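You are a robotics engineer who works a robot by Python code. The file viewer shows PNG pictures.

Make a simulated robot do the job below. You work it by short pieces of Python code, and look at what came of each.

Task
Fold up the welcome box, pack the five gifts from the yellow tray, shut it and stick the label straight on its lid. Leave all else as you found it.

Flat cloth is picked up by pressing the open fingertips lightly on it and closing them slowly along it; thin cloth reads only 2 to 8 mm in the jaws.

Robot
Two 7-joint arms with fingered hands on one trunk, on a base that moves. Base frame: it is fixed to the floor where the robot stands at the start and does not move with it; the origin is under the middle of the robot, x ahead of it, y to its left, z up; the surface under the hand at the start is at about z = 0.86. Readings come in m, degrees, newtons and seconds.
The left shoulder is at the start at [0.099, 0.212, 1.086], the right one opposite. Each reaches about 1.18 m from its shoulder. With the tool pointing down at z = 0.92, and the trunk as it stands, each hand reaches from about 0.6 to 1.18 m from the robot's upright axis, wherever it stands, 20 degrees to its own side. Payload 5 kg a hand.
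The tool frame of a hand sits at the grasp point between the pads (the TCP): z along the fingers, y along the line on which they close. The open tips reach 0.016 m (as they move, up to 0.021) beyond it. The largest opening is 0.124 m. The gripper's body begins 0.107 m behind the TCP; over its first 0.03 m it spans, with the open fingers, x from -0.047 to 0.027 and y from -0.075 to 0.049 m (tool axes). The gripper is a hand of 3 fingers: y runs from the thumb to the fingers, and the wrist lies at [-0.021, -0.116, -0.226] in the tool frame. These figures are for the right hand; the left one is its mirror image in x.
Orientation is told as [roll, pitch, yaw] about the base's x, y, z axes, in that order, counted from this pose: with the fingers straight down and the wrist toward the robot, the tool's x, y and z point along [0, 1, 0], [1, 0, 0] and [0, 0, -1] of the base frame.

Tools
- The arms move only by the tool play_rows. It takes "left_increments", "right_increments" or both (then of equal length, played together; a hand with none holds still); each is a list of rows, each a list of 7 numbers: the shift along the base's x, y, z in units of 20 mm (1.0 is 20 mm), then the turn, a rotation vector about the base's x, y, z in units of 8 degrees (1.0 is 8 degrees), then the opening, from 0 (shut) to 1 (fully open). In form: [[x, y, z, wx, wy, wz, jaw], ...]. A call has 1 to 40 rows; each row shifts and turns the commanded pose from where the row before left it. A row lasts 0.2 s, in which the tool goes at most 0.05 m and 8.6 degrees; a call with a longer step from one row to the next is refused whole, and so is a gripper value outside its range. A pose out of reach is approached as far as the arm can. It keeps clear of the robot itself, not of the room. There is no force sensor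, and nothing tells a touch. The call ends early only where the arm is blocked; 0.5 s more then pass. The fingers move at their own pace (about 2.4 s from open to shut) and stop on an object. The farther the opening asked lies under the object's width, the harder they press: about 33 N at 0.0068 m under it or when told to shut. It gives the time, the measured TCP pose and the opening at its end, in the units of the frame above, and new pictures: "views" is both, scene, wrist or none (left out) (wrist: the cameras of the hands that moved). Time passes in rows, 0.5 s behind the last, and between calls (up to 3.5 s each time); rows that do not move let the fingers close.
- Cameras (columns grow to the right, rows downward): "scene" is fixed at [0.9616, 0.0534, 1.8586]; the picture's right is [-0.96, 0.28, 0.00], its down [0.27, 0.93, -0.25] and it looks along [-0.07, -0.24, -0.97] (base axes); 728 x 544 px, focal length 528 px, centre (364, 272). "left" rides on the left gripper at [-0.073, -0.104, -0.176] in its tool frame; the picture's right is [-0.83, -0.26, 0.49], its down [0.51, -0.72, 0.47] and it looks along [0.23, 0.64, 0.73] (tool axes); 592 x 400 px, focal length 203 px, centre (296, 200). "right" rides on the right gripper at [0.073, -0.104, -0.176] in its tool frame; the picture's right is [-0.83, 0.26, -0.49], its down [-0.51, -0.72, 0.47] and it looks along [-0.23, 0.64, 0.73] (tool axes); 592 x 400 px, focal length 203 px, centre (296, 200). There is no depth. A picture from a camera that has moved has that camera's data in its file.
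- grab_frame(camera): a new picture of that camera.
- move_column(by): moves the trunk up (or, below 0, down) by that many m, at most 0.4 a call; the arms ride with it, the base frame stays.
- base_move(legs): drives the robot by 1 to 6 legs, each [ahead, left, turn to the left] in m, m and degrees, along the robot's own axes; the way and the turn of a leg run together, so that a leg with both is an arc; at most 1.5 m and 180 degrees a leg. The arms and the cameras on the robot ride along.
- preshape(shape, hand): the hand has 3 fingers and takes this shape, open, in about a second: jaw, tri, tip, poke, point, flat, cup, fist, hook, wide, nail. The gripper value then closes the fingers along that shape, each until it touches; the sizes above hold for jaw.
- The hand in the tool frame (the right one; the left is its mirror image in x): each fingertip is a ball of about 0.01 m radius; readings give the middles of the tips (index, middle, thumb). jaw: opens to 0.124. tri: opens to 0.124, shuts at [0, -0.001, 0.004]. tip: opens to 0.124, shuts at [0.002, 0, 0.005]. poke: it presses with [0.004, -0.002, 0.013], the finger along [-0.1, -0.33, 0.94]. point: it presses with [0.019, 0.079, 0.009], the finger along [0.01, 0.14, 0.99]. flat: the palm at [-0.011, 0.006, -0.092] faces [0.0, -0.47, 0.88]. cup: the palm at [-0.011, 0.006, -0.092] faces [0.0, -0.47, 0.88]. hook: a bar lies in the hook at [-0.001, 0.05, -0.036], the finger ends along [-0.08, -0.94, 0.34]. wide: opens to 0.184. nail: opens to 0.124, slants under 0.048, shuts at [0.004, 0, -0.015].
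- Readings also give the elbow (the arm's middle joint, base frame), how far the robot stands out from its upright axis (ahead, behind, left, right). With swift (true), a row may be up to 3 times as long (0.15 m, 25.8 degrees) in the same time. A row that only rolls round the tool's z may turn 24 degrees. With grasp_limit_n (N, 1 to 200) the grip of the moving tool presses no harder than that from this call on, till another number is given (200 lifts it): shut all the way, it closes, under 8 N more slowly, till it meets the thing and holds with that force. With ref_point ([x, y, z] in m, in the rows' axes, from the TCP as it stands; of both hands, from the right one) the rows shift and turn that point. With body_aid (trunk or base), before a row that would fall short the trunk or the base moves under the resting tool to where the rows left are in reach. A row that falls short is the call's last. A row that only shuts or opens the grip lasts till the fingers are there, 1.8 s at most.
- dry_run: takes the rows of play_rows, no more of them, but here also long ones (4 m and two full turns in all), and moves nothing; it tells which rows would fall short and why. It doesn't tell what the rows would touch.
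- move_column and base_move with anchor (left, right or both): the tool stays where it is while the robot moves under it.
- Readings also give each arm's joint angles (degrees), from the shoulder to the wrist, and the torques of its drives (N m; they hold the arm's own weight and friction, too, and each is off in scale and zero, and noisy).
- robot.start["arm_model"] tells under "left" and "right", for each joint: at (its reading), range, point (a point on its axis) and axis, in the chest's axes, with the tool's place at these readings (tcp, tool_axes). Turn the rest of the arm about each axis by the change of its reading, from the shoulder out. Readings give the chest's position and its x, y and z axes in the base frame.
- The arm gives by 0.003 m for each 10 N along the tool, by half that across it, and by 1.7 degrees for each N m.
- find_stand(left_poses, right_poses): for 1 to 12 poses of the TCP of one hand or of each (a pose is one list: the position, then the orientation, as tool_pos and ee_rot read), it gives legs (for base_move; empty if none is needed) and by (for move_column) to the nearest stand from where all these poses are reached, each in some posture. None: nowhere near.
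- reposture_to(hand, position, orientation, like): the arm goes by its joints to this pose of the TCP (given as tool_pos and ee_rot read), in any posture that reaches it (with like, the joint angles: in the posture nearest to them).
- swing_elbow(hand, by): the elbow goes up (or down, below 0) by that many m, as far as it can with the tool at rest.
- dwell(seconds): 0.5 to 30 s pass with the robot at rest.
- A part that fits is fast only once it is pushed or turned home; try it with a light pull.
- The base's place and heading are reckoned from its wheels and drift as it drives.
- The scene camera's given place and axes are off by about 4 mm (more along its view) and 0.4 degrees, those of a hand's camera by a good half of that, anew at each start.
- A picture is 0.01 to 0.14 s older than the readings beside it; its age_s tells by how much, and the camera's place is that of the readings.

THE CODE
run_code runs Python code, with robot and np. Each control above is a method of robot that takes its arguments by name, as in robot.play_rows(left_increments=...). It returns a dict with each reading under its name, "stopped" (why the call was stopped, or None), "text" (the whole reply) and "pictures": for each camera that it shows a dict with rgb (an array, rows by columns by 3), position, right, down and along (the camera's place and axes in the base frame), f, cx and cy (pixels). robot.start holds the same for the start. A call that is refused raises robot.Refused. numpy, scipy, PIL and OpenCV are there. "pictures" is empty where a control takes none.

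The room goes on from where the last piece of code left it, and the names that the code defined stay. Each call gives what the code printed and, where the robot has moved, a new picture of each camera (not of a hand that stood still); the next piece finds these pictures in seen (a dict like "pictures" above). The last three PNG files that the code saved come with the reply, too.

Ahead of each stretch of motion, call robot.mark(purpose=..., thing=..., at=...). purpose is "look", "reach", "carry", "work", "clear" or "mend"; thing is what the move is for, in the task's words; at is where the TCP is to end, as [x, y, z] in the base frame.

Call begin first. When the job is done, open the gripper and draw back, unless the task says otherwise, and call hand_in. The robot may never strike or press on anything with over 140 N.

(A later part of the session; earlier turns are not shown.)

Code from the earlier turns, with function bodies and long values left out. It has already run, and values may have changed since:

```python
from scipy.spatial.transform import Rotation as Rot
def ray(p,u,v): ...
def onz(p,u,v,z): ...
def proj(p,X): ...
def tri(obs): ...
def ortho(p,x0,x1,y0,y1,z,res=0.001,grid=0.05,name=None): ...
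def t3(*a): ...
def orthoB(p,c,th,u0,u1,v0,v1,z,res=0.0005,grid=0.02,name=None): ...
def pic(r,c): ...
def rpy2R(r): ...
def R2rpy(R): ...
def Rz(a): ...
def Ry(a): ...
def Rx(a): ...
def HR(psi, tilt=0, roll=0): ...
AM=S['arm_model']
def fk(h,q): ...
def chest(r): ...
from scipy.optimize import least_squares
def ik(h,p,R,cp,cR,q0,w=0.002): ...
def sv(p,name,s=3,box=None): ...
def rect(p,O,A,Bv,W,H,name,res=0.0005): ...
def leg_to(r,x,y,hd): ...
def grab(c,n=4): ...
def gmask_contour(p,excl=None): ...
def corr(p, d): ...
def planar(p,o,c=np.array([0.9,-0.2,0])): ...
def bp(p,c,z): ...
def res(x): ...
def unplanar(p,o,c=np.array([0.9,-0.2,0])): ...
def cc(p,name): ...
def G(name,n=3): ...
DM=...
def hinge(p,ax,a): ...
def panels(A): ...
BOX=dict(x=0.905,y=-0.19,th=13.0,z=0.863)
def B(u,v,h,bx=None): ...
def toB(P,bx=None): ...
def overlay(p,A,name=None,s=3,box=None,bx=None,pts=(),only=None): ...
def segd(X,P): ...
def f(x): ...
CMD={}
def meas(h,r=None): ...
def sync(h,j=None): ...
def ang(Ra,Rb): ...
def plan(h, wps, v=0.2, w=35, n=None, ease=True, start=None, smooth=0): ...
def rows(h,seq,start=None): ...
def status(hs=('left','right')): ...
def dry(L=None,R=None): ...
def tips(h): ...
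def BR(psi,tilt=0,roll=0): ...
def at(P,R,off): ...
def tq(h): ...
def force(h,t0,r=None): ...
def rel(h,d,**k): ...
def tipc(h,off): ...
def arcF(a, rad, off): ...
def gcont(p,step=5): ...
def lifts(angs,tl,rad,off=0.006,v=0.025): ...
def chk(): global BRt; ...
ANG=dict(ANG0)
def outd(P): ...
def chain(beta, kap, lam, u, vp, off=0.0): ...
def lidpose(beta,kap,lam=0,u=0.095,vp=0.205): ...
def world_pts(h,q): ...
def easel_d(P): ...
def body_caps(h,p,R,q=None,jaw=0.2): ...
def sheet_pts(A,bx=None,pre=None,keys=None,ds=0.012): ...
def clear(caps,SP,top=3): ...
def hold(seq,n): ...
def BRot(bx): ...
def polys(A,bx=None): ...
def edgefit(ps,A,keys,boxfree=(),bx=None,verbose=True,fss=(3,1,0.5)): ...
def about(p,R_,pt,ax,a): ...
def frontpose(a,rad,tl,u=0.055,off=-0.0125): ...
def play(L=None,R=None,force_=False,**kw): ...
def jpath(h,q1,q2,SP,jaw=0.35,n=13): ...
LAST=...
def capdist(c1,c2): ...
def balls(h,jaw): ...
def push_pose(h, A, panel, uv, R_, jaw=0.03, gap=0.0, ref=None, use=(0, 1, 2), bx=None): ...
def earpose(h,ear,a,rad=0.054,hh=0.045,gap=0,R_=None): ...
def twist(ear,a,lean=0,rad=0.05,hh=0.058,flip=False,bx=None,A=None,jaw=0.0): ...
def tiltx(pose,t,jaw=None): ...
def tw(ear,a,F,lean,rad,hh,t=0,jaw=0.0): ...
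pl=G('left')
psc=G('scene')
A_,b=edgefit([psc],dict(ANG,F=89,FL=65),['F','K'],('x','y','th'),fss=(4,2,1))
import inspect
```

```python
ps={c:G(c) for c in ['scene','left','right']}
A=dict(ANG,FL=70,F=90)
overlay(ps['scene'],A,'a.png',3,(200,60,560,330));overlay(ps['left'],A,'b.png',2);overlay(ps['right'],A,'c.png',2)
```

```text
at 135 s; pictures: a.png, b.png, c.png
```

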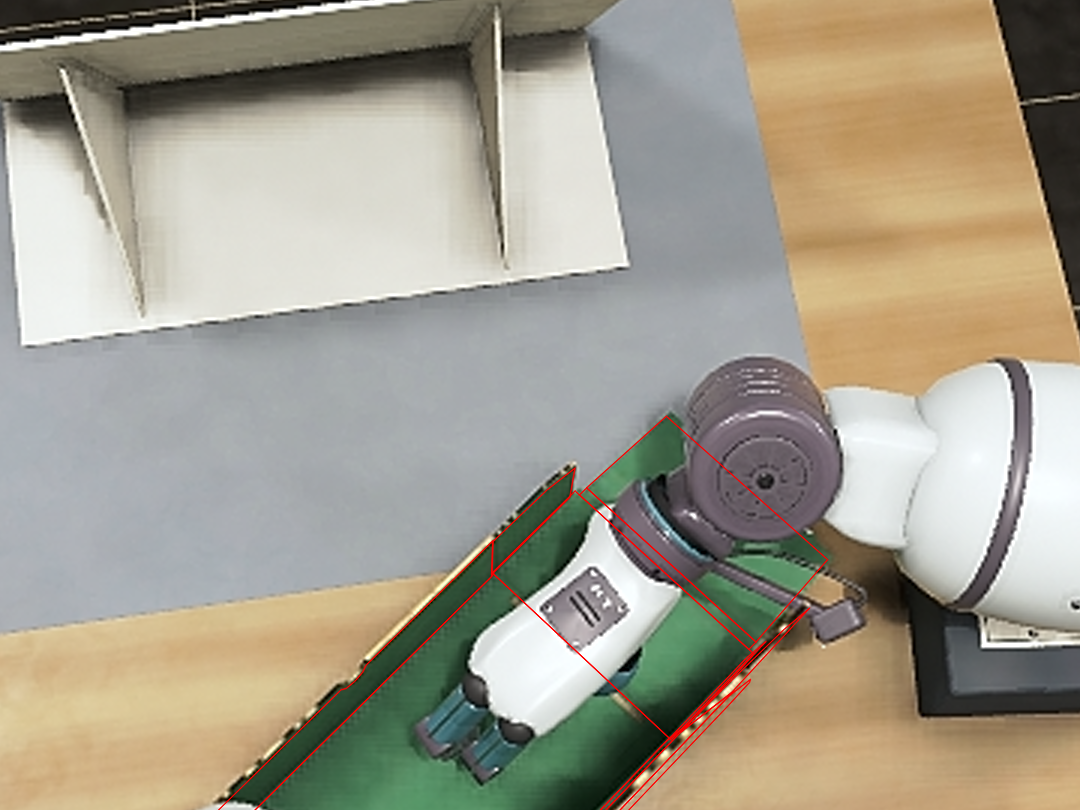

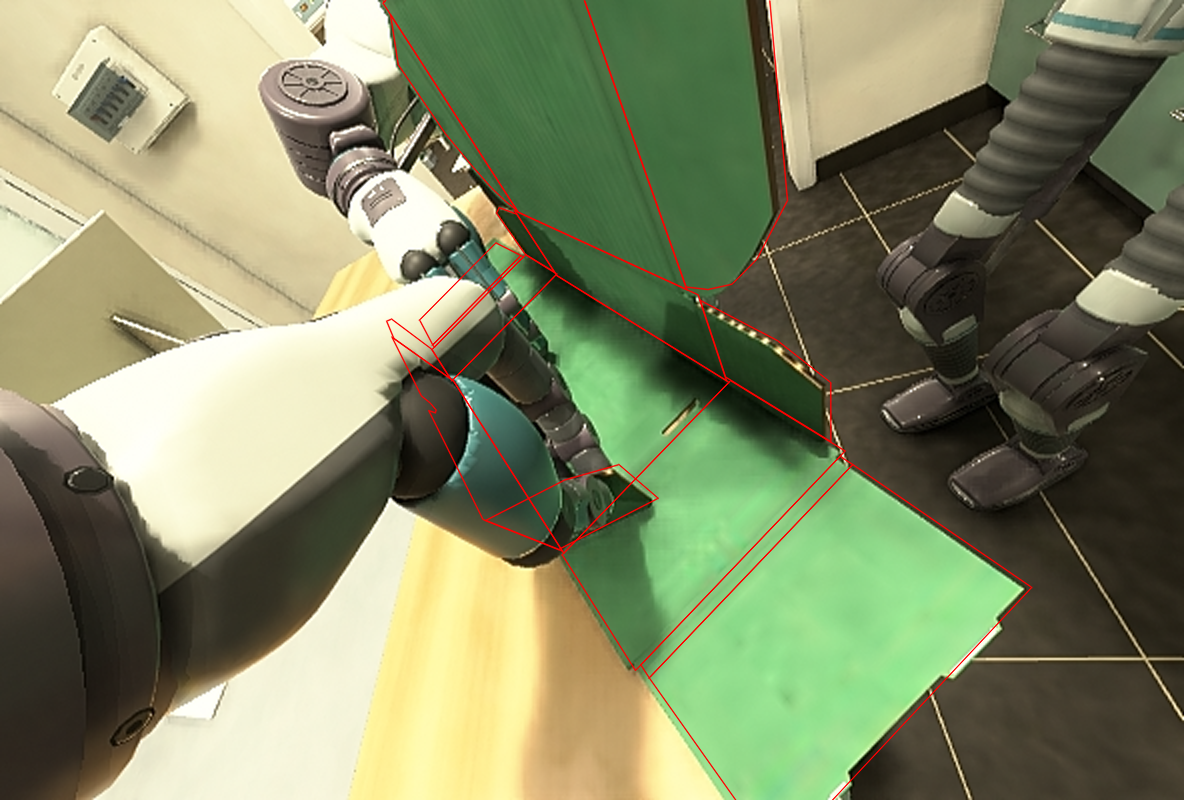

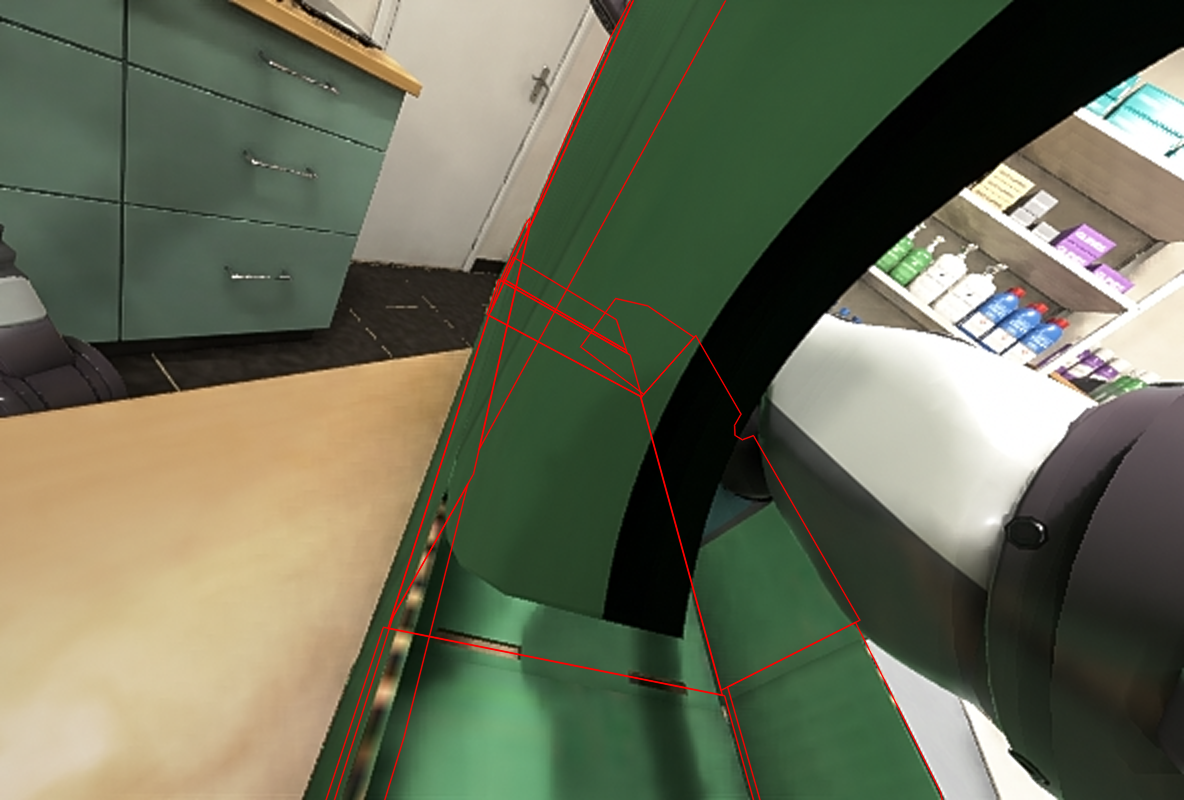

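```python
cp,cR=chest(LAST);q=np.array(LAST['left_joint angles'])
SP=sheet_pts(dict(ANG,F=90),keys=['K','lid','T','WL','KL','WR'])
pr,Rr=meas('right');cr=body_caps('right',pr,Rr,np.array(LAST['right_joint angles']),0.1)
for a,t in [(70,0),(85,0),(100,3),(115,7),(125,10),(135,12)]:
    p,R_,j=tw('FL',a,89,0,.055,.055,t)
    q,e,ea,el=ik('left',p,R_,cp,cR,q)
    c=body_caps('left',p,R_,q,0.02)
    print(a,t,toB(p),q.round(),round(e,4),clear(c,SP,3),capdist(c,cr) )
print(CMD['left'][0]-tw('FL',70,89,0,.055,.055)[0])
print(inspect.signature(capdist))
```

```text
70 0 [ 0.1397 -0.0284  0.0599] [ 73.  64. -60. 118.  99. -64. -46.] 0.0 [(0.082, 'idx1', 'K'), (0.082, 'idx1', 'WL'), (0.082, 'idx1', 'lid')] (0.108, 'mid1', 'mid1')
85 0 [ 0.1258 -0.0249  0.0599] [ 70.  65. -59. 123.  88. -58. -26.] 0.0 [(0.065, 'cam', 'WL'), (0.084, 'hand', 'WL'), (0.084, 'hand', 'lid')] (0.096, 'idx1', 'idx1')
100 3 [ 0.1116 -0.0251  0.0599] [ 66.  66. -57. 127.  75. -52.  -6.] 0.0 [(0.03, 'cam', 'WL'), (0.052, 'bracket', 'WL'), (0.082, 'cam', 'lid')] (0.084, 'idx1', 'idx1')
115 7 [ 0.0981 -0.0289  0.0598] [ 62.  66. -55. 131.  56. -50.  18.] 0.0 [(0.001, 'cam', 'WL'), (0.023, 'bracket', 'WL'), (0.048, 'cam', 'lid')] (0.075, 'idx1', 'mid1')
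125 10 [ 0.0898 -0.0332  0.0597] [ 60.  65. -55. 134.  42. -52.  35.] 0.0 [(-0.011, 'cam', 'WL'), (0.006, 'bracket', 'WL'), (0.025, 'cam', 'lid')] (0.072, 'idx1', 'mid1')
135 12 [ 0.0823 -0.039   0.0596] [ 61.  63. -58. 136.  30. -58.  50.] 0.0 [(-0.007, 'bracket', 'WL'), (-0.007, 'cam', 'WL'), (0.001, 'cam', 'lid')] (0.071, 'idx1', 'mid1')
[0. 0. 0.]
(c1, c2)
at 135 s; pictures: none, as the robot has not moved
```

```python
q=np.array(LAST['left_joint angles'])
for a,F_,t in [(85,88,0),(100,86,0),(115,83,0),(125,81,0),(135,79,0),(135,79,-5),(135,79,5),(135,75,0)]:
    p,R_,j=tw('FL',a,F_,0,.055,.055,t)
    q,e,ea,el=ik('left',p,R_,cp,cR,q)
    c=body_caps('left',p,R_,q,0.02)
    print(a,F_,t,toB(p),q.round(),round(e,4),clear(c,SP,3),capdist(c,cr) )
seq=plan('left',[tw('FL',a,F_,0,.055,.055) for a,F_ in [(80,88.5),(90,87.5),(100,86),(110,84),(120,82),(130,80),(136,79)]],w=32)
print(len(seq),dry(seq))
```

```text
85 88 0 [ 0.1258 -0.0259  0.0609] [ 71.  65. -59. 122.  90. -59. -27.] 0.0 [(0.069, 'cam', 'WL'), (0.087, 'hand', 'WL'), (0.087, 'hand', 'lid')] (0.096, 'idx1', 'idx1')
100 86 0 [ 0.1114 -0.0283  0.0627] [ 72.  65. -60. 125.  79. -56.  -5.] 0.0 [(0.043, 'cam', 'WL'), (0.064, 'bracket', 'WL'), (0.08, 'cam', 'lid')] (0.083, 'idx1', 'mid1')
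115 83 0 [ 0.0976 -0.0356  0.0647] [ 75.  64. -64. 126.  69. -58.  16.] 0.0 [(0.037, 'cam', 'WL'), (0.045, 'cam', 'T'), (0.047, 'cam', 'lid')] (0.074, 'idx1', 'mid1')
125 81 0 [ 0.0892 -0.0424  0.0655] [ 78.  62. -67. 126.  64. -61.  30.] 0.0 [(0.026, 'cam', 'T'), (0.036, 'cam', 'lid'), (0.037, 'cam', 'WL')] (0.073, 'idx1', 'mid1')
135 79 0 [ 0.0817 -0.0505  0.0655] [ 82.  61. -71. 126.  60. -64.  43.] 0.0 [(0.028, 'cam', 'T'), (0.042, 'cam', 'lid'), (0.045, 'cam', 'WL')] (0.075, 'idx1', 'mid1')
135 79 -5 [ 0.0814 -0.0508  0.0655] [ 87.  59. -75. 123.  65. -67.  42.] 0.0 [(0.042, 'cam', 'T'), (0.057, 'cam', 'lid'), (0.061, 'bracket', 'T')] (0.073, 'idx1', 'mid1')
135 79 5 [ 0.0819 -0.0503  0.0656] [ 77.  62. -67. 128.  54. -61.  45.] 0.0 [(0.015, 'cam', 'T'), (0.027, 'cam', 'lid'), (0.03, 'cam', 'WL')] (0.077, 'idx1', 'mid1')
135 75 0 [ 0.0817 -0.0552  0.0673] [ 84.  60. -72. 123.  66. -64.  41.] 0.0 [(0.048, 'cam', 'T'), (0.062, 'cam', 'lid'), (0.064, 'cam', 'WL')] (0.079, 'idx1', 'mid1')
13 every row is in reach
left fingertips at the last pose, as now bent (base frame): [[1.015, -0.115, 0.925], [1.036, -0.122, 0.922], [1.025, -0.101, 0.929]]
at 135 s; pictures: scene
```

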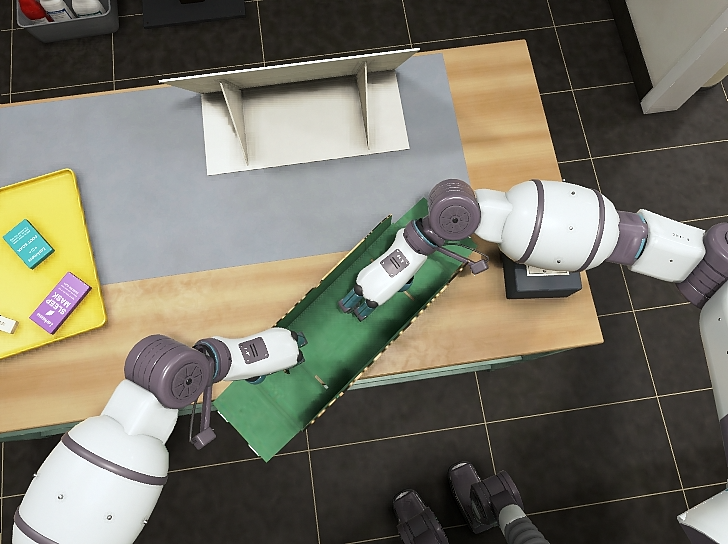

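```python
robot.mark(purpose='work',thing='front left ear of the welcome box',at=[float(x) for x in seq[-1][0]])
t0=tq('left')
play(seq)
ps={c:G(c) for c in ['scene','left']}
A=dict(ANG,FL=135,F=79)
overlay(ps['scene'],A,'a.png',3,(200,180,520,480));overlay(ps['left'],A,'b.png',2)
print(force('left',t0))
```

```text
left B [ 0.0796 -0.0514  0.0694] err mm [-1.2 -0.8  4. ] deg 0.7 w 0.0061 q [ 85  61 -74 126  60 -64  45] el [1.44 0.24 1.17]
[ 1.4588 -0.3081  5.4781]
at 138 s; pictures: scene, left, a.png, b.png
```

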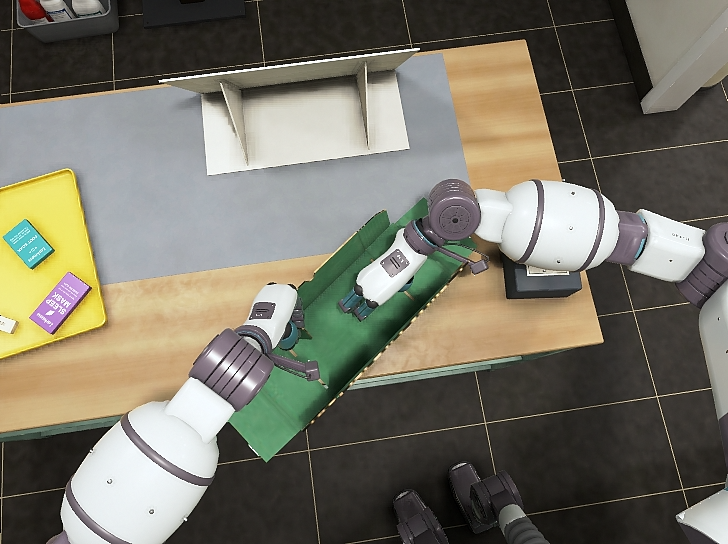

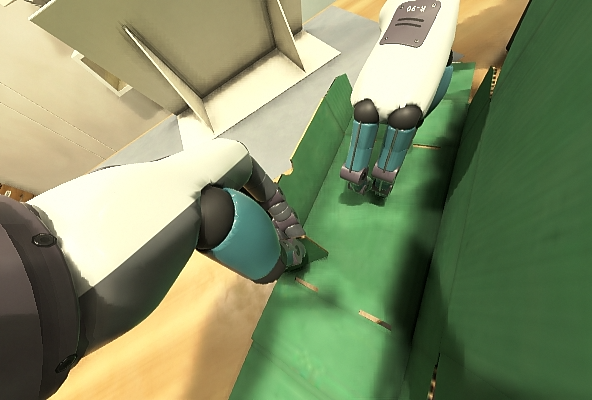

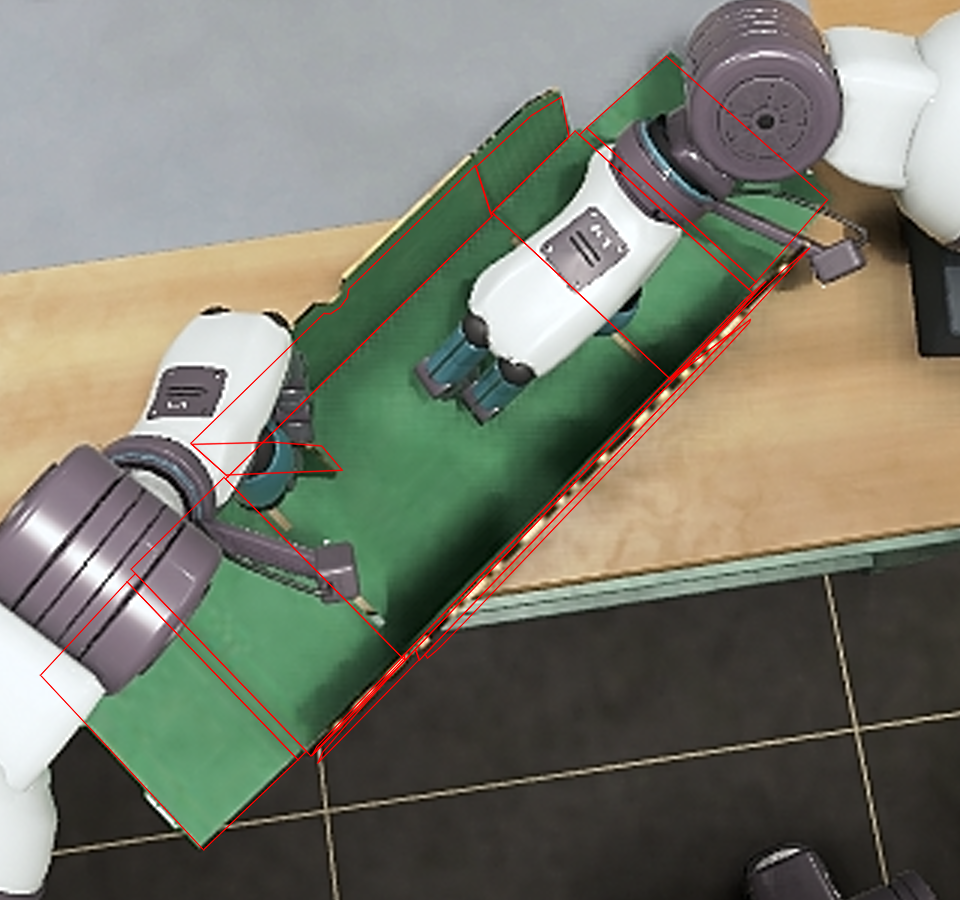

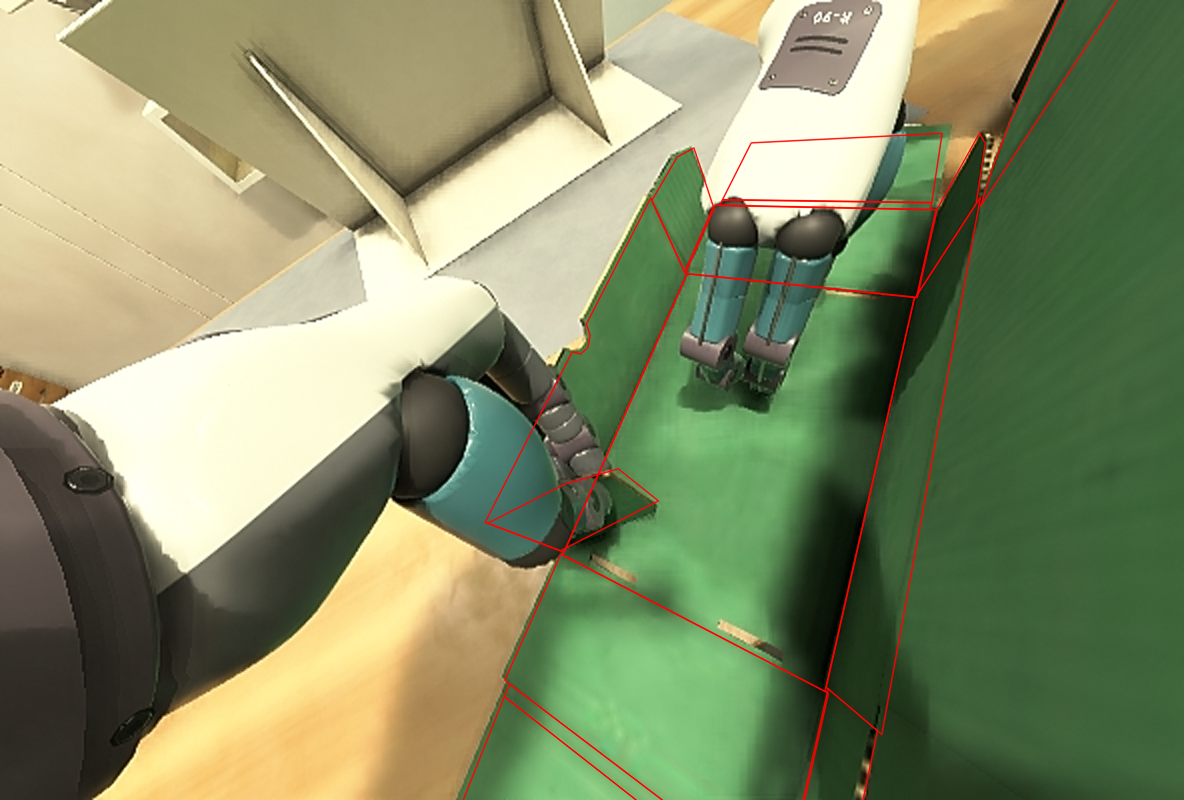

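```python
A2,b2=edgefit([ps['scene'],ps['left']],dict(ANG,FL=135,F=79),['F','K','lid','FL'],('x','y','th'))
cp,cR=chest(LAST)
for lean,rad,hh,K_ in [(25,.05,.052,88),(30,.05,.05,88),(20,.055,.05,88)]:
  q=np.array([80,60,-70,120,90,-60,20.])
  print(lean,rad,hh)
  for a in (0,20,45,70,90,110,125,135):
    A=dict(ANG,FL=92,K=K_,KL=a)
    SP=sheet_pts(A,keys=['K','lid','T','WL','FL','F'])
    p,R_,j=tw('KL',a,K_,lean,rad,hh)
    q,e,ea,el=ik('left',p,R_,cp,cR,q)
    c=body_caps('left',p,R_,q,0.02)
    print(a,toB(p),q.round(),round(e,4),clear(c,SP,2),capdist(c,cr) )
```

```text
{'F': 75.7, 'K': 86.5, 'lid': 0.4, 'FL': 128.1} {'x': 0.9283, 'y': -0.1037, 'th': 28.4624, 'z': 0.863, 'rx': 0.0, 'ry': 0.0} inl 0.25
25 0.05 0.052
0 [0.1712 0.0819 0.0555] [  98.   83. -111.  144.   18.  -45.  114.] 0.0447 [(0.004, 'hand', 'WL'), (0.026, 'idx1', 'WL')] (0.179, 'idx1', 'idx1')
20 [0.1686 0.0642 0.0562] [ 78.  85. -87. 144.  28. -39.  90.] 0.0132 [(0.015, 'hand', 'WL'), (0.02, 'thumb1', 'WL')] (0.162, 'idx1', 'idx1')
45 [0.1571 0.045  0.0568] [ 42.  79. -41. 137.  64. -39.  39.] 0.0 [(0.027, 'thumb1', 'WL'), (0.034, 'mid1', 'FL')] (0.137, 'idx1', 'idx1')
70 [0.1386 0.0324 0.0573] [ 52.  69. -44. 127.  91. -53.  -1.] 0.0 [(0.01, 'mid1', 'FL'), (0.03, 'idx1', 'FL')] (0.109, 'idx1', 'idx1')
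90 [0.121  0.0288 0.0574] [ 66.  63. -55. 119. 102. -64. -20.] 0.0 [(0.025, 'mid1', 'FL'), (0.033, 'thumb1', 'FL')] (0.086, 'mid1', 'idx1')
110 [0.1032 0.0314 0.0573] [ 79.  56. -68. 112. 110. -74. -35.] 0.0 [(0.021, 'thumb1', 'FL'), (0.032, 'idx1', 'lid')] (0.06, 'mid1', 'idx1')
125 [0.0911 0.0373 0.0571] [ 87.  51. -77. 109. 114. -79. -45.] 0.0 [(0.018, 'idx1', 'lid'), (0.021, 'idx1', 'K')] (0.046, 'hand', 'hand')
135 [0.084  0.0429 0.0569] [ 92.  48. -83. 107. 116. -83. -51.] 0.0 [(0.007, 'idx1', 'lid'), (0.011, 'idx1', 'K')] (0.037, 'hand', 'idx1')
30 0.05 0.05
0 [0.1715 0.0819 0.0534] [  91.   85. -109.  144.    5.  -39.  123.] 0.0388 [(0.013, 'hand', 'WL'), (0.03, 'idx1', 'WL')] (0.182, 'idx1', 'idx1')
20 [0.1689 0.064  0.054 ] [ 63.  86. -74. 144.  23. -35.  94.] 0.007 [(0.023, 'hand', 'WL'), (0.026, 'thumb1', 'WL')] (0.165, 'idx1', 'idx1')
45 [0.1573 0.0447 0.0547] [ 38.  79. -39. 135.  72. -35.  33.] 0.0 [(0.032, 'thumb1', 'WL'), (0.033, 'mid1', 'FL')] (0.139, 'idx1', 'idx1')
70 [0.1387 0.032  0.0551] [ 48.  67. -38. 124.  96. -56.  -3.] 0.0 [(0.005, 'mid1', 'FL'), (0.025, 'idx1', 'FL')] (0.109, 'idx1', 'idx1')
90 [0.121  0.0284 0.0552] [ 65.  61. -54. 116. 106. -67. -20.] 0.0 [(0.021, 'mid1', 'FL'), (0.029, 'thumb1', 'FL')] (0.086, 'mid1', 'idx1')
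110 [0.1031 0.031  0.0552] [ 80.  55. -69. 109. 113. -76. -34.] 0.0 [(0.016, 'thumb1', 'FL'), (0.035, 'idx1', 'lid')] (0.058, 'mid1', 'idx1')
125 [0.0909 0.0369 0.0549] [ 88.  49. -79. 106. 117. -82. -44.] 0.0 [(0.021, 'idx1', 'lid'), (0.021, 'thumb1', 'FL')] (0.04, 'hand', 'hand')
135 [0.0838 0.0426 0.0548] [ 93.  46. -85. 104. 119. -85. -50.] 0.0 [(0.01, 'idx1', 'lid'), (0.012, 'idx1', 'K')] (0.03, 'hand', 'idx1')
20 0.055 0.05
0 [0.1759 0.0819 0.0537] [ 103.   79. -113.  144.   27.  -54.  109.] 0.0479 [(0.002, 'hand', 'WL'), (0.025, 'idx1', 'WL')] (0.18, 'idx1', 'idx1')
20 [0.173  0.0625 0.0543] [ 85.  83. -93. 144.  30. -44.  87.] 0.0175 [(0.012, 'hand', 'WL'), (0.018, 'thumb1', 'WL')] (0.163, 'idx1', 'idx1')
45 [0.1604 0.0416 0.0551] [ 44.  79. -43. 139.  57. -43.  42.] 0.0 [(0.027, 'thumb1', 'WL'), (0.034, 'hand', 'WL')] (0.138, 'idx1', 'idx1')
70 [0.1402 0.028  0.0556] [ 56.  71. -49. 128.  86. -51.   2.] 0.0 [(0.01, 'mid1', 'FL'), (0.028, 'idx1', 'FL')] (0.109, 'idx1', 'idx1')
90 [0.121  0.024  0.0557] [ 67.  64. -57. 121.  98. -62. -19.] 0.0 [(0.024, 'mid1', 'FL'), (0.032, 'thumb1', 'FL')] (0.086, 'mid1', 'idx1')
110 [0.1016 0.0269 0.0556] [ 79.  57. -68. 115. 106. -71. -35.] 0.0 [(0.02, 'thumb1', 'FL'), (0.033, 'idx1', 'lid')] (0.059, 'mid1', 'idx1')
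125 [0.0884 0.0334 0.0554] [ 86.  52. -76. 111. 111. -77. -46.] 0.0 [(0.019, 'idx1', 'lid'), (0.022, 'idx1', 'K')] (0.047, 'mid1', 'idx1')
135 [0.0807 0.0395 0.0552] [ 91.  49. -81. 109. 113. -80. -53.] 0.0 [(0.008, 'idx1', 'lid'), (0.011, 'idx1', 'K')] (0.04, 'hand', 'hand')
at 138 s; pictures: none, as the robot has not moved
```

```python
def boxturn(bx,piv,dth,shift=(0,0)):
    c=B(*piv,0,bx=bx);o=np.array([bx['x'],bx['y'],bx['z']]);n=c+Rz(dth)@(o-c)
    return dict(bx,x=float(n[0]+shift[0]),y=float(n[1]+shift[1]),th=bx['th']+dth)
BOX.update(x=0.9285,y=-0.1034,th=28.6)
for nm,dc,bx in [('up',np.array([0,0,.085]),BOX),('turn8',np.zeros(3),boxturn(BOX,(-.058,.007),-8)),('turn12',np.zeros(3),boxturn(BOX,(-.058,.007),-12)),('turn8up',np.array([0,0,.06]),boxturn(BOX,(-.058,.007),-8)),('back',np.array([-.01,.07,0]),BOX)]:
  q=np.array([80,60,-70,120,90,-60,20.])
  print(nm,[round(outd(B(u,v,0,bx)),3) for u,v in[(.1215,.0785),(.283,.0725),(.283,0),(.283,-.0725),(0,0)]])
  for a in (0,20,45,90,135):
    p,R_,j=twist('KL',a,25,.05,.052,bx=bx,A=dict(ANG,K=88))
    q,e,ea,el=ik('left',p,R_,cp+dc,cR,q)
    print('  ',a,q.round(),round(e,4))
print(np.array(AM['left']['range']))
print(LAST['text'])
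```

```text
up [np.float64(0.03), np.float64(0.123), np.float64(0.065), np.float64(0.007), np.float64(-0.106)]
   0 [ -5.  28.  -2. 144.  14. -66.  53.] 0.0122
   20 [  8.  66. -21. 141.  23. -47.  71.] 0.0
   45 [ 34.  73. -42. 131.  57. -35.  35.] 0.0
   90 [ 58.  59. -55. 114.  98. -62. -26.] 0.0
   135 [ 85.  45. -83. 102. 110. -81. -56.] 0.0
turn8 [np.float64(0.014), np.float64(0.088), np.float64(0.024), np.float64(-0.039), np.float64(-0.113)]
   0 [ 85.  85. -95. 144.  21. -44. 104.] 0.0196
   20 [ 23.  80. -25. 141.  43. -42.  65.] 0.0
   45 [ 44.  76. -39. 130.  81. -43.  18.] 0.0
   90 [ 73.  60. -60. 112. 108. -70. -30.] 0.0
   135 [ 97.  45. -88. 103. 118. -87. -60.] 0.0
turn12 [np.float64(0.006), np.float64(0.069), np.float64(0.003), np.float64(-0.063), np.float64(-0.117)]
   0 [ 66.  85. -74. 144.  23. -45.  98.] 0.0074
   20 [ 31.  81. -32. 138.  51. -38.  57.] 0.0
   45 [ 44.  73. -36. 127.  86. -47.   9.] 0.0
   90 [ 76.  58. -63. 109. 110. -73. -34.] 0.0
   135 [ 99.  44. -90. 101. 119. -89. -64.] 0.0
turn8up [np.float64(0.014), np.float64(0.088), np.float64(0.024), np.float64(-0.039), np.float64(-0.113)]
   0 [  4.  60. -14. 144.  18. -58.  78.] 0.0
   20 [ 19.  74. -27. 137.  37. -40.  63.] 0.0
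   45 [ 39.  72. -40. 126.  77. -40.  14.] 0.0
   90 [ 67.  58. -60. 109. 104. -68. -33.] 0.0
   135 [ 92.  44. -88. 100. 114. -85. -63.] 0.0
back [np.float64(0.03), np.float64(0.123), np.float64(0.065), np.float64(0.007), np.float64(-0.106)]
   0 [ 73.  75. -79. 144.  19. -63. 111.] 0.0119
   20 [ 37.  72. -35. 139.  37. -52.  74.] 0.0
   45 [ 53.  72. -47. 128.  70. -44.  32.] 0.0
   90 [ 72.  57. -58. 108. 105. -68. -24.] 0.0
   135 [ 95.  42. -84.  95. 118. -87. -57.] 0.0
[[ -66.  170.]
 [ -23.  147.]
 [-147.  147.]
 [   2.  144.]
 [-164.  164.]
 [-115.  115.]
 [-172.  172.]]
clock: 138.2
left_tool_pos: [1.023, -0.1096, 0.9324]
left_ee_rot: [-8.0, 7.4, -106.0]
left_width: 0.0061
left_shape: jaw
left_fingertips: [[-0.0065, 0.0077, 0.0031], [0.0149, 0.0115, 0.0035], [0.0006, -0.008, 0.0002]]
left_joint angles: [85.4, 61.1, -74.0, 125.8, 60.3, -63.5, 44.7]
left_joint torques: [21.63, 8.27, 19.43, -1.15, -0.55, 0.54, 0.73]
left_elbow: [1.4371, 0.2397, 1.171]
right_tool_pos: [0.8882, -0.1211, 0.8853]
right_ee_rot: [-0.1, -19.9, 19.2]
right_width: 0.0153
right_shape: jaw
right_fingertips: [[0.0086, 0.0161, 0.0042], [-0.0151, 0.0164, 0.0047], [0.0, -0.0167, 0.0032]]
right_joint angles: [73.1, 42.3, -65.6, 105.2, 107.3, -55.4, -59.0]
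right_joint torques: [21.32, 13.34, 9.02, 1.96, -1.56, -1.81, 0.2]
right_elbow: [0.3361, 0.0198, 1.0505]
left joints allow a turn about the tool's z of: [210.0, -120.0]
trunk travel left (down, up): [-0.474, 0.089]
robot x, y, heading: [0.787, 0.4441, -81.7]
stands out: [0.699, 0.26, 0.698, 0.601]
chest position: [0.7921, 0.406, 1.2901]
chest axes: [[0.1338, -0.9103, -0.3918], [0.9894, 0.1455, -0.0001], [0.0571, -0.3876, 0.9201]]
at 138 s; pictures: none, as the robot has not moved
```

```python
def P6(pose): return [float(x) for x in np.r_[pose[0],R2rpy(pose[1])]]
print(robot.start['chest position'],robot.start['chest axes'])
lp=[P6(tw('KL',a,88,25,.05,.052)) for a in (0,20,45,90,135)]
r=robot.find_stand(left_poses=lp,right_poses=[P6(CMD['right'])]);print(r['text'])
seq=plan('left',[tw('KL',0,88,25,.05,.052)],v=.1,w=20)
print(dry(seq))
sh=cp+cR@np.array(AM['left']['point'][0]);print(sh, np.array(AM['left']['point']))
```

```text
[0.0824, -0.0, 1.0986] [[0.8074, 0.0, -0.59], [0.0, 1.0, 0.0], [0.59, 0.0, 0.8074]]
legs: [[-0.075, -0.075, 0.0]]
by: 0.0
left hand would fall short: row 9, 10, 11, 12, 13, 14 (row 9: joint 4 at its end (1 is at the shoulder); short by 0.005 m and 1.0 degrees; no clear posture reaches the last pose from here; it does with the base -0.1 m ahead and 0.0 to the left; it does with the tool turned by [24.0, 13.0, -13.0] degrees about the base axes; with body_aid the robot looks for a place from which the rows are in reach)
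left fingertips at the last pose, as now bent (base frame): [[1.038, 0.039, 0.919], [1.056, 0.045, 0.909], [1.036, 0.057, 0.917]]
[0.9213 0.4064 1.2823] [[0.02   0.1279 0.    ]
 [0.02   0.2117 0.    ]
 [0.1225 0.3099 0.021 ]
 [0.3698 0.524  0.1014]
 [0.3581 0.4277 0.2103]
 [0.2798 0.2016 0.3917]
 [0.3324 0.2016 0.3757]]
at 138 s; pictures: scene
```

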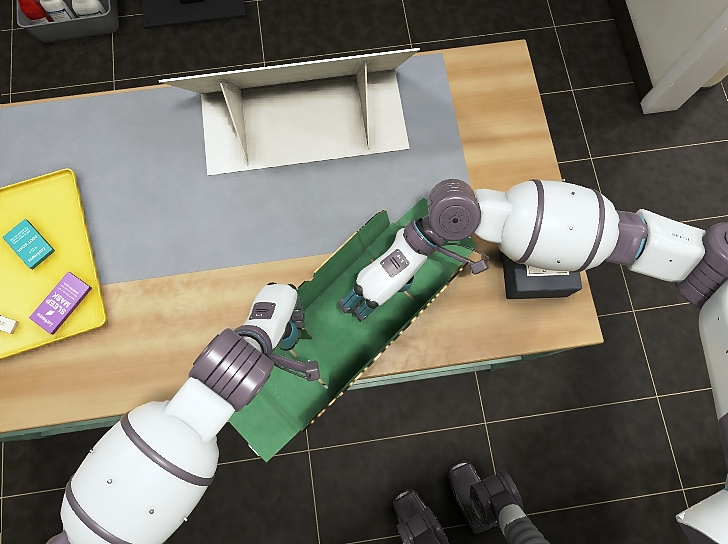

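```python
def chest_at(x,y,hd,z):
    k=(z-1.0986)/(1.2901-1.0986);ah=0.0824+(0.0385-0.0824)*k;tl=36.16+(23.07-36.16)*k
    return np.array([x,y,z])+Rz(hd)@np.array([ah,0,0]),Rz(hd)@Ry(tl)
print(chest_at(.787,.4441,-81.7,1.2901),cp,cR)
def ikn(h,p,R,cp,cR,q0,n=30):
    # damped least squares, staying near q0
    rng=np.array(AM[h]['range']);pt=cR.T@(np.array(p)-cp);Rt=cR.T@R
    def f(q):
        a,b,_,_=fk(h,q);return np.r_[(a-pt)*10,Rot.from_matrix(b@Rt.T).as_rotvec()*2,(q-q0)*2e-4]
    s=least_squares(f,np.clip(q0,rng[:,0]+.1,rng[:,1]-.1),bounds=(rng[:,0],rng[:,1]));a,b,pts,_=fk(h,s.x)
    return s.x,np.linalg.norm(a-pt)
for nm,(x,y,z),bx in [('up',(.787,.444,1.375),BOX),('up+turn8',(.787,.444,1.375),boxturn(BOX,(-.058,.007),-8)),('up+back',(.78,.50,1.375),BOX),('backright',(.70,.507,1.29),BOX),('turn15',(.787,.444,1.29),boxturn(BOX,(-.12,0),-15))]:
  c_,R__=chest_at(x,y,-81.7,z);q=np.array([85,61,-74,126,60,-64,45.]);print(nm)
  for a in (90,45,20,0,45,90,135):
    p,R_,j=twist('KL',a,25,.05,.052,bx=bx,A=dict(ANG,K=88))
    q,e=ikn('left',p,R_,c_,R__,q)
    print('  ',a,q.round(),round(e,4))
```

```text
(array([0.7926, 0.406 , 1.2901]), array([[ 0.1328,  0.9895,  0.0566],
       [-0.9104,  0.1444, -0.3878],
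       [-0.3919,  0.    ,  0.92  ]])) [0.7921 0.406  1.2901] [[ 0.1338  0.9894  0.0571]
 [-0.9103  0.1455 -0.3876]
 [-0.3918 -0.0001  0.9201]]
up
   90 [ 63.  60. -66. 111. 102. -58. -28.] 0.0
   45 [ 39.  74. -52. 129.  58. -33.  36.] 0.0
   20 [ 15.  71. -34. 139.  21. -45.  79.] 0.0
   0 [  6.  61. -30. 144.   3. -64.  95.] 0.0021
   45 [ 24.  69. -34. 129.  60. -40.  30.] 0.0
   90 [ 43.  52. -39. 111.  92. -73. -26.] 0.0
   135 [  58.   37.  -51.   99.   95. -101.  -53.] 0.0
up+turn8
   90 [ 63.  56. -63. 105. 105. -67. -36.] 0.0
   45 [ 48.  73. -59. 122.  78. -34.  14.] 0.0
   20 [ 24.  74. -40. 133.  35. -37.  65.] 0.0
   0 [ 10.  68. -30. 140.  12. -53.  90.] 0.0
   45 [ 25.  63. -28. 122.  75. -47.   9.] 0.0
   90 [ 45.  47. -38. 105.  94. -82. -34.] 0.0
   135 [  59.   34.  -51.   95.   94. -108.  -60.] 0.0
up+back
   90 [ 63.  55. -63. 103. 103. -63. -30.] 0.0
   45 [ 41.  68. -49. 122.  65. -38.  29.] 0.0
   20 [ 19.  64. -31. 133.  30. -49.  68.] 0.0
   0 [ 11.  54. -26. 139.  10. -66.  85.] 0.0
   45 [ 25.  58. -27. 122.  64. -50.  21.] 0.0
   90 [ 45.  44. -34. 103.  89. -80. -28.] 0.0
   135 [  59.   31.  -47.   90.   92. -106.  -57.] 0.0
backright
   90 [ 71.  63. -56. 105. 110. -71. -32.] 0.0
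   45 [ 61.  82. -58. 124.  86. -35.  17.] 0.0
   20 [ 55.  87. -57. 135.  40. -35.  77.] 0.0
   0 [ 51.  86. -57. 143.  19. -53. 108.] 0.0
   45 [ 54.  81. -49. 124.  86. -36.  17.] 0.0
   90 [ 66.  61. -49. 105. 107. -74. -31.] 0.0
   135 [  77.   44.  -58.   94.  107. -103.  -57.] 0.0
turn15
   90 [ 73.  55. -58. 104. 109. -79. -37.] 0.0
   45 [ 63.  74. -56. 122.  94. -44.   2.] 0.0
   20 [ 54.  82. -53. 133.  59. -35.  50.] 0.0
   0 [ 46.  83. -50. 142.  28. -45.  90.] 0.0
   45 [ 49.  70. -39. 122.  91. -50.   2.] 0.0
   90 [ 65.  51. -46. 104. 104. -85. -35.] 0.0
   135 [  76.   37.  -57.   97.  104. -111.  -60.] 0.0
at 138 s; pictures: none, as the robot has not moved
```

```python
seq=plan('left',[tw('FL',a,F_,0,.055,.055) for a,F_ in [(125,82),(112,86),(100,89),(94,90)]],w=45)
e=seq[-1];seq+=[[e[0],e[1],0.22]]
robot.mark(purpose='clear',thing='front left ear of the welcome box',at=[float(x) for x in e[0]+[0,0,.085]])
play(seq)
LAST=robot.move_column(by=0.085,anchor='right');print(LAST['stopped']);status()
print(LAST['chest position'],LAST['chest axes'],LAST['trunk travel left (down, up)'])
ps={c:G(c) for c in ['scene','left']}
A2,b2=edgefit([ps['scene'],ps['left']],dict(ANG,FL=92,F=93),['F','K','lid','FL'],('x','y','th'))
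overlay(ps['scene'],A2,'a.png',3,(200,180,520,480),bx=b2);overlay(ps['left'],A2,'b.png',2,bx=b2)
```

```text
Traceback (most recent call last):
  File "code62", line 4, in <module>
    play(seq)
    ~~~~^^^^^
  File "code42", line 8, in play
    return _play(L,R,**kw)
  File "code10", line 56, in play
    LAST=robot.play_rows(**a,**kw)
Refused: row 3 steps farther than a row can; nothing moved
at 138 s; pictures: scene
```

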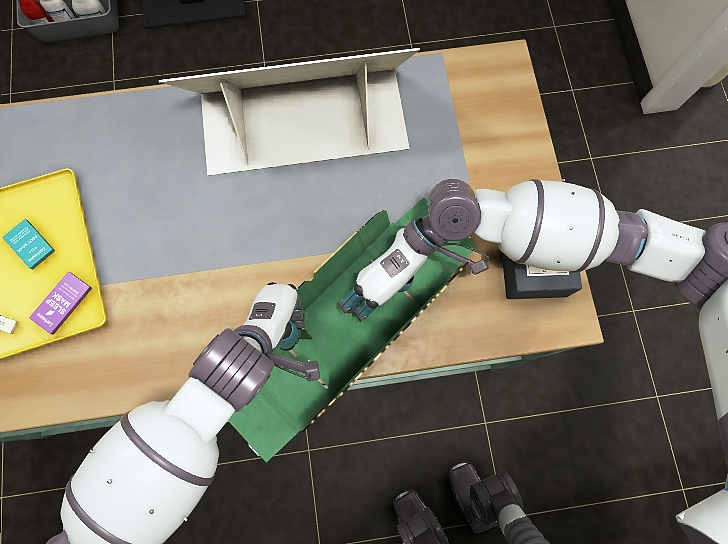

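```python
seq=plan('left',[tw('FL',a,F_,0,.055,.055) for a,F_ in [(125,82),(112,86),(100,89),(94,90)]],w=40)
e=seq[-1];seq+=[[e[0],e[1],0.22]]
robot.mark(purpose='clear',thing='front left ear of the welcome box',at=[float(x) for x in e[0]+[0,0,.085]])
play(seq)
LAST=robot.move_column(by=0.085,anchor='right');print(LAST['stopped']);status()
print(LAST['chest position'],LAST['chest axes'],LAST['trunk travel left (down, up)'])
ps={c:G(c) for c in ['scene','left']}
A2,b2=edgefit([ps['scene'],ps['left']],dict(ANG,FL=92,F=93),['F','K','lid','FL'],('x','y','th'))
overlay(ps['scene'],A2,'a.png',3,(200,180,520,480),bx=b2);overlay(ps['left'],A2,'b.png',2,bx=b2)
```

```text
left B [ 0.1166 -0.0252  0.0591] err mm [ 0.3 -1.7  0.1] deg 0.4 w 0.0265 q [ 85  68 -76 126  81 -49 -12] el [1.46 0.29 1.19]
None
left B [ 0.1176 -0.0237  0.1428] err mm [ 0.5  0.1 83.8] deg 0.3 w 0.0267 q [ 54  60 -56 118  80 -59 -18] el [1.42 0.32 1.21]
right B [-0.044   0.0038  0.0227] err mm [ 2.3 -0.  10.2] deg 0.1 w 0.0139 q [ 58  37 -70  90 112 -55 -73] el [0.36 0.06 1.12]
[0.7837, 0.4608, 1.3773] [[0.144, -0.9804, -0.1346], [0.9894, 0.1453, -0.0002], [0.0197, -0.1332, 0.9909]] [-0.559, 0.004]
{'F': 90.2, 'K': 88.1, 'lid': -1.9, 'FL': 92.1} {'x': 0.9262, 'y': -0.1053, 'th': 28.5476, 'z': 0.863, 'rx': 0.0, 'ry': 0.0} inl 0.43
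at 143 s; pictures: scene, left, a.png, b.png
```

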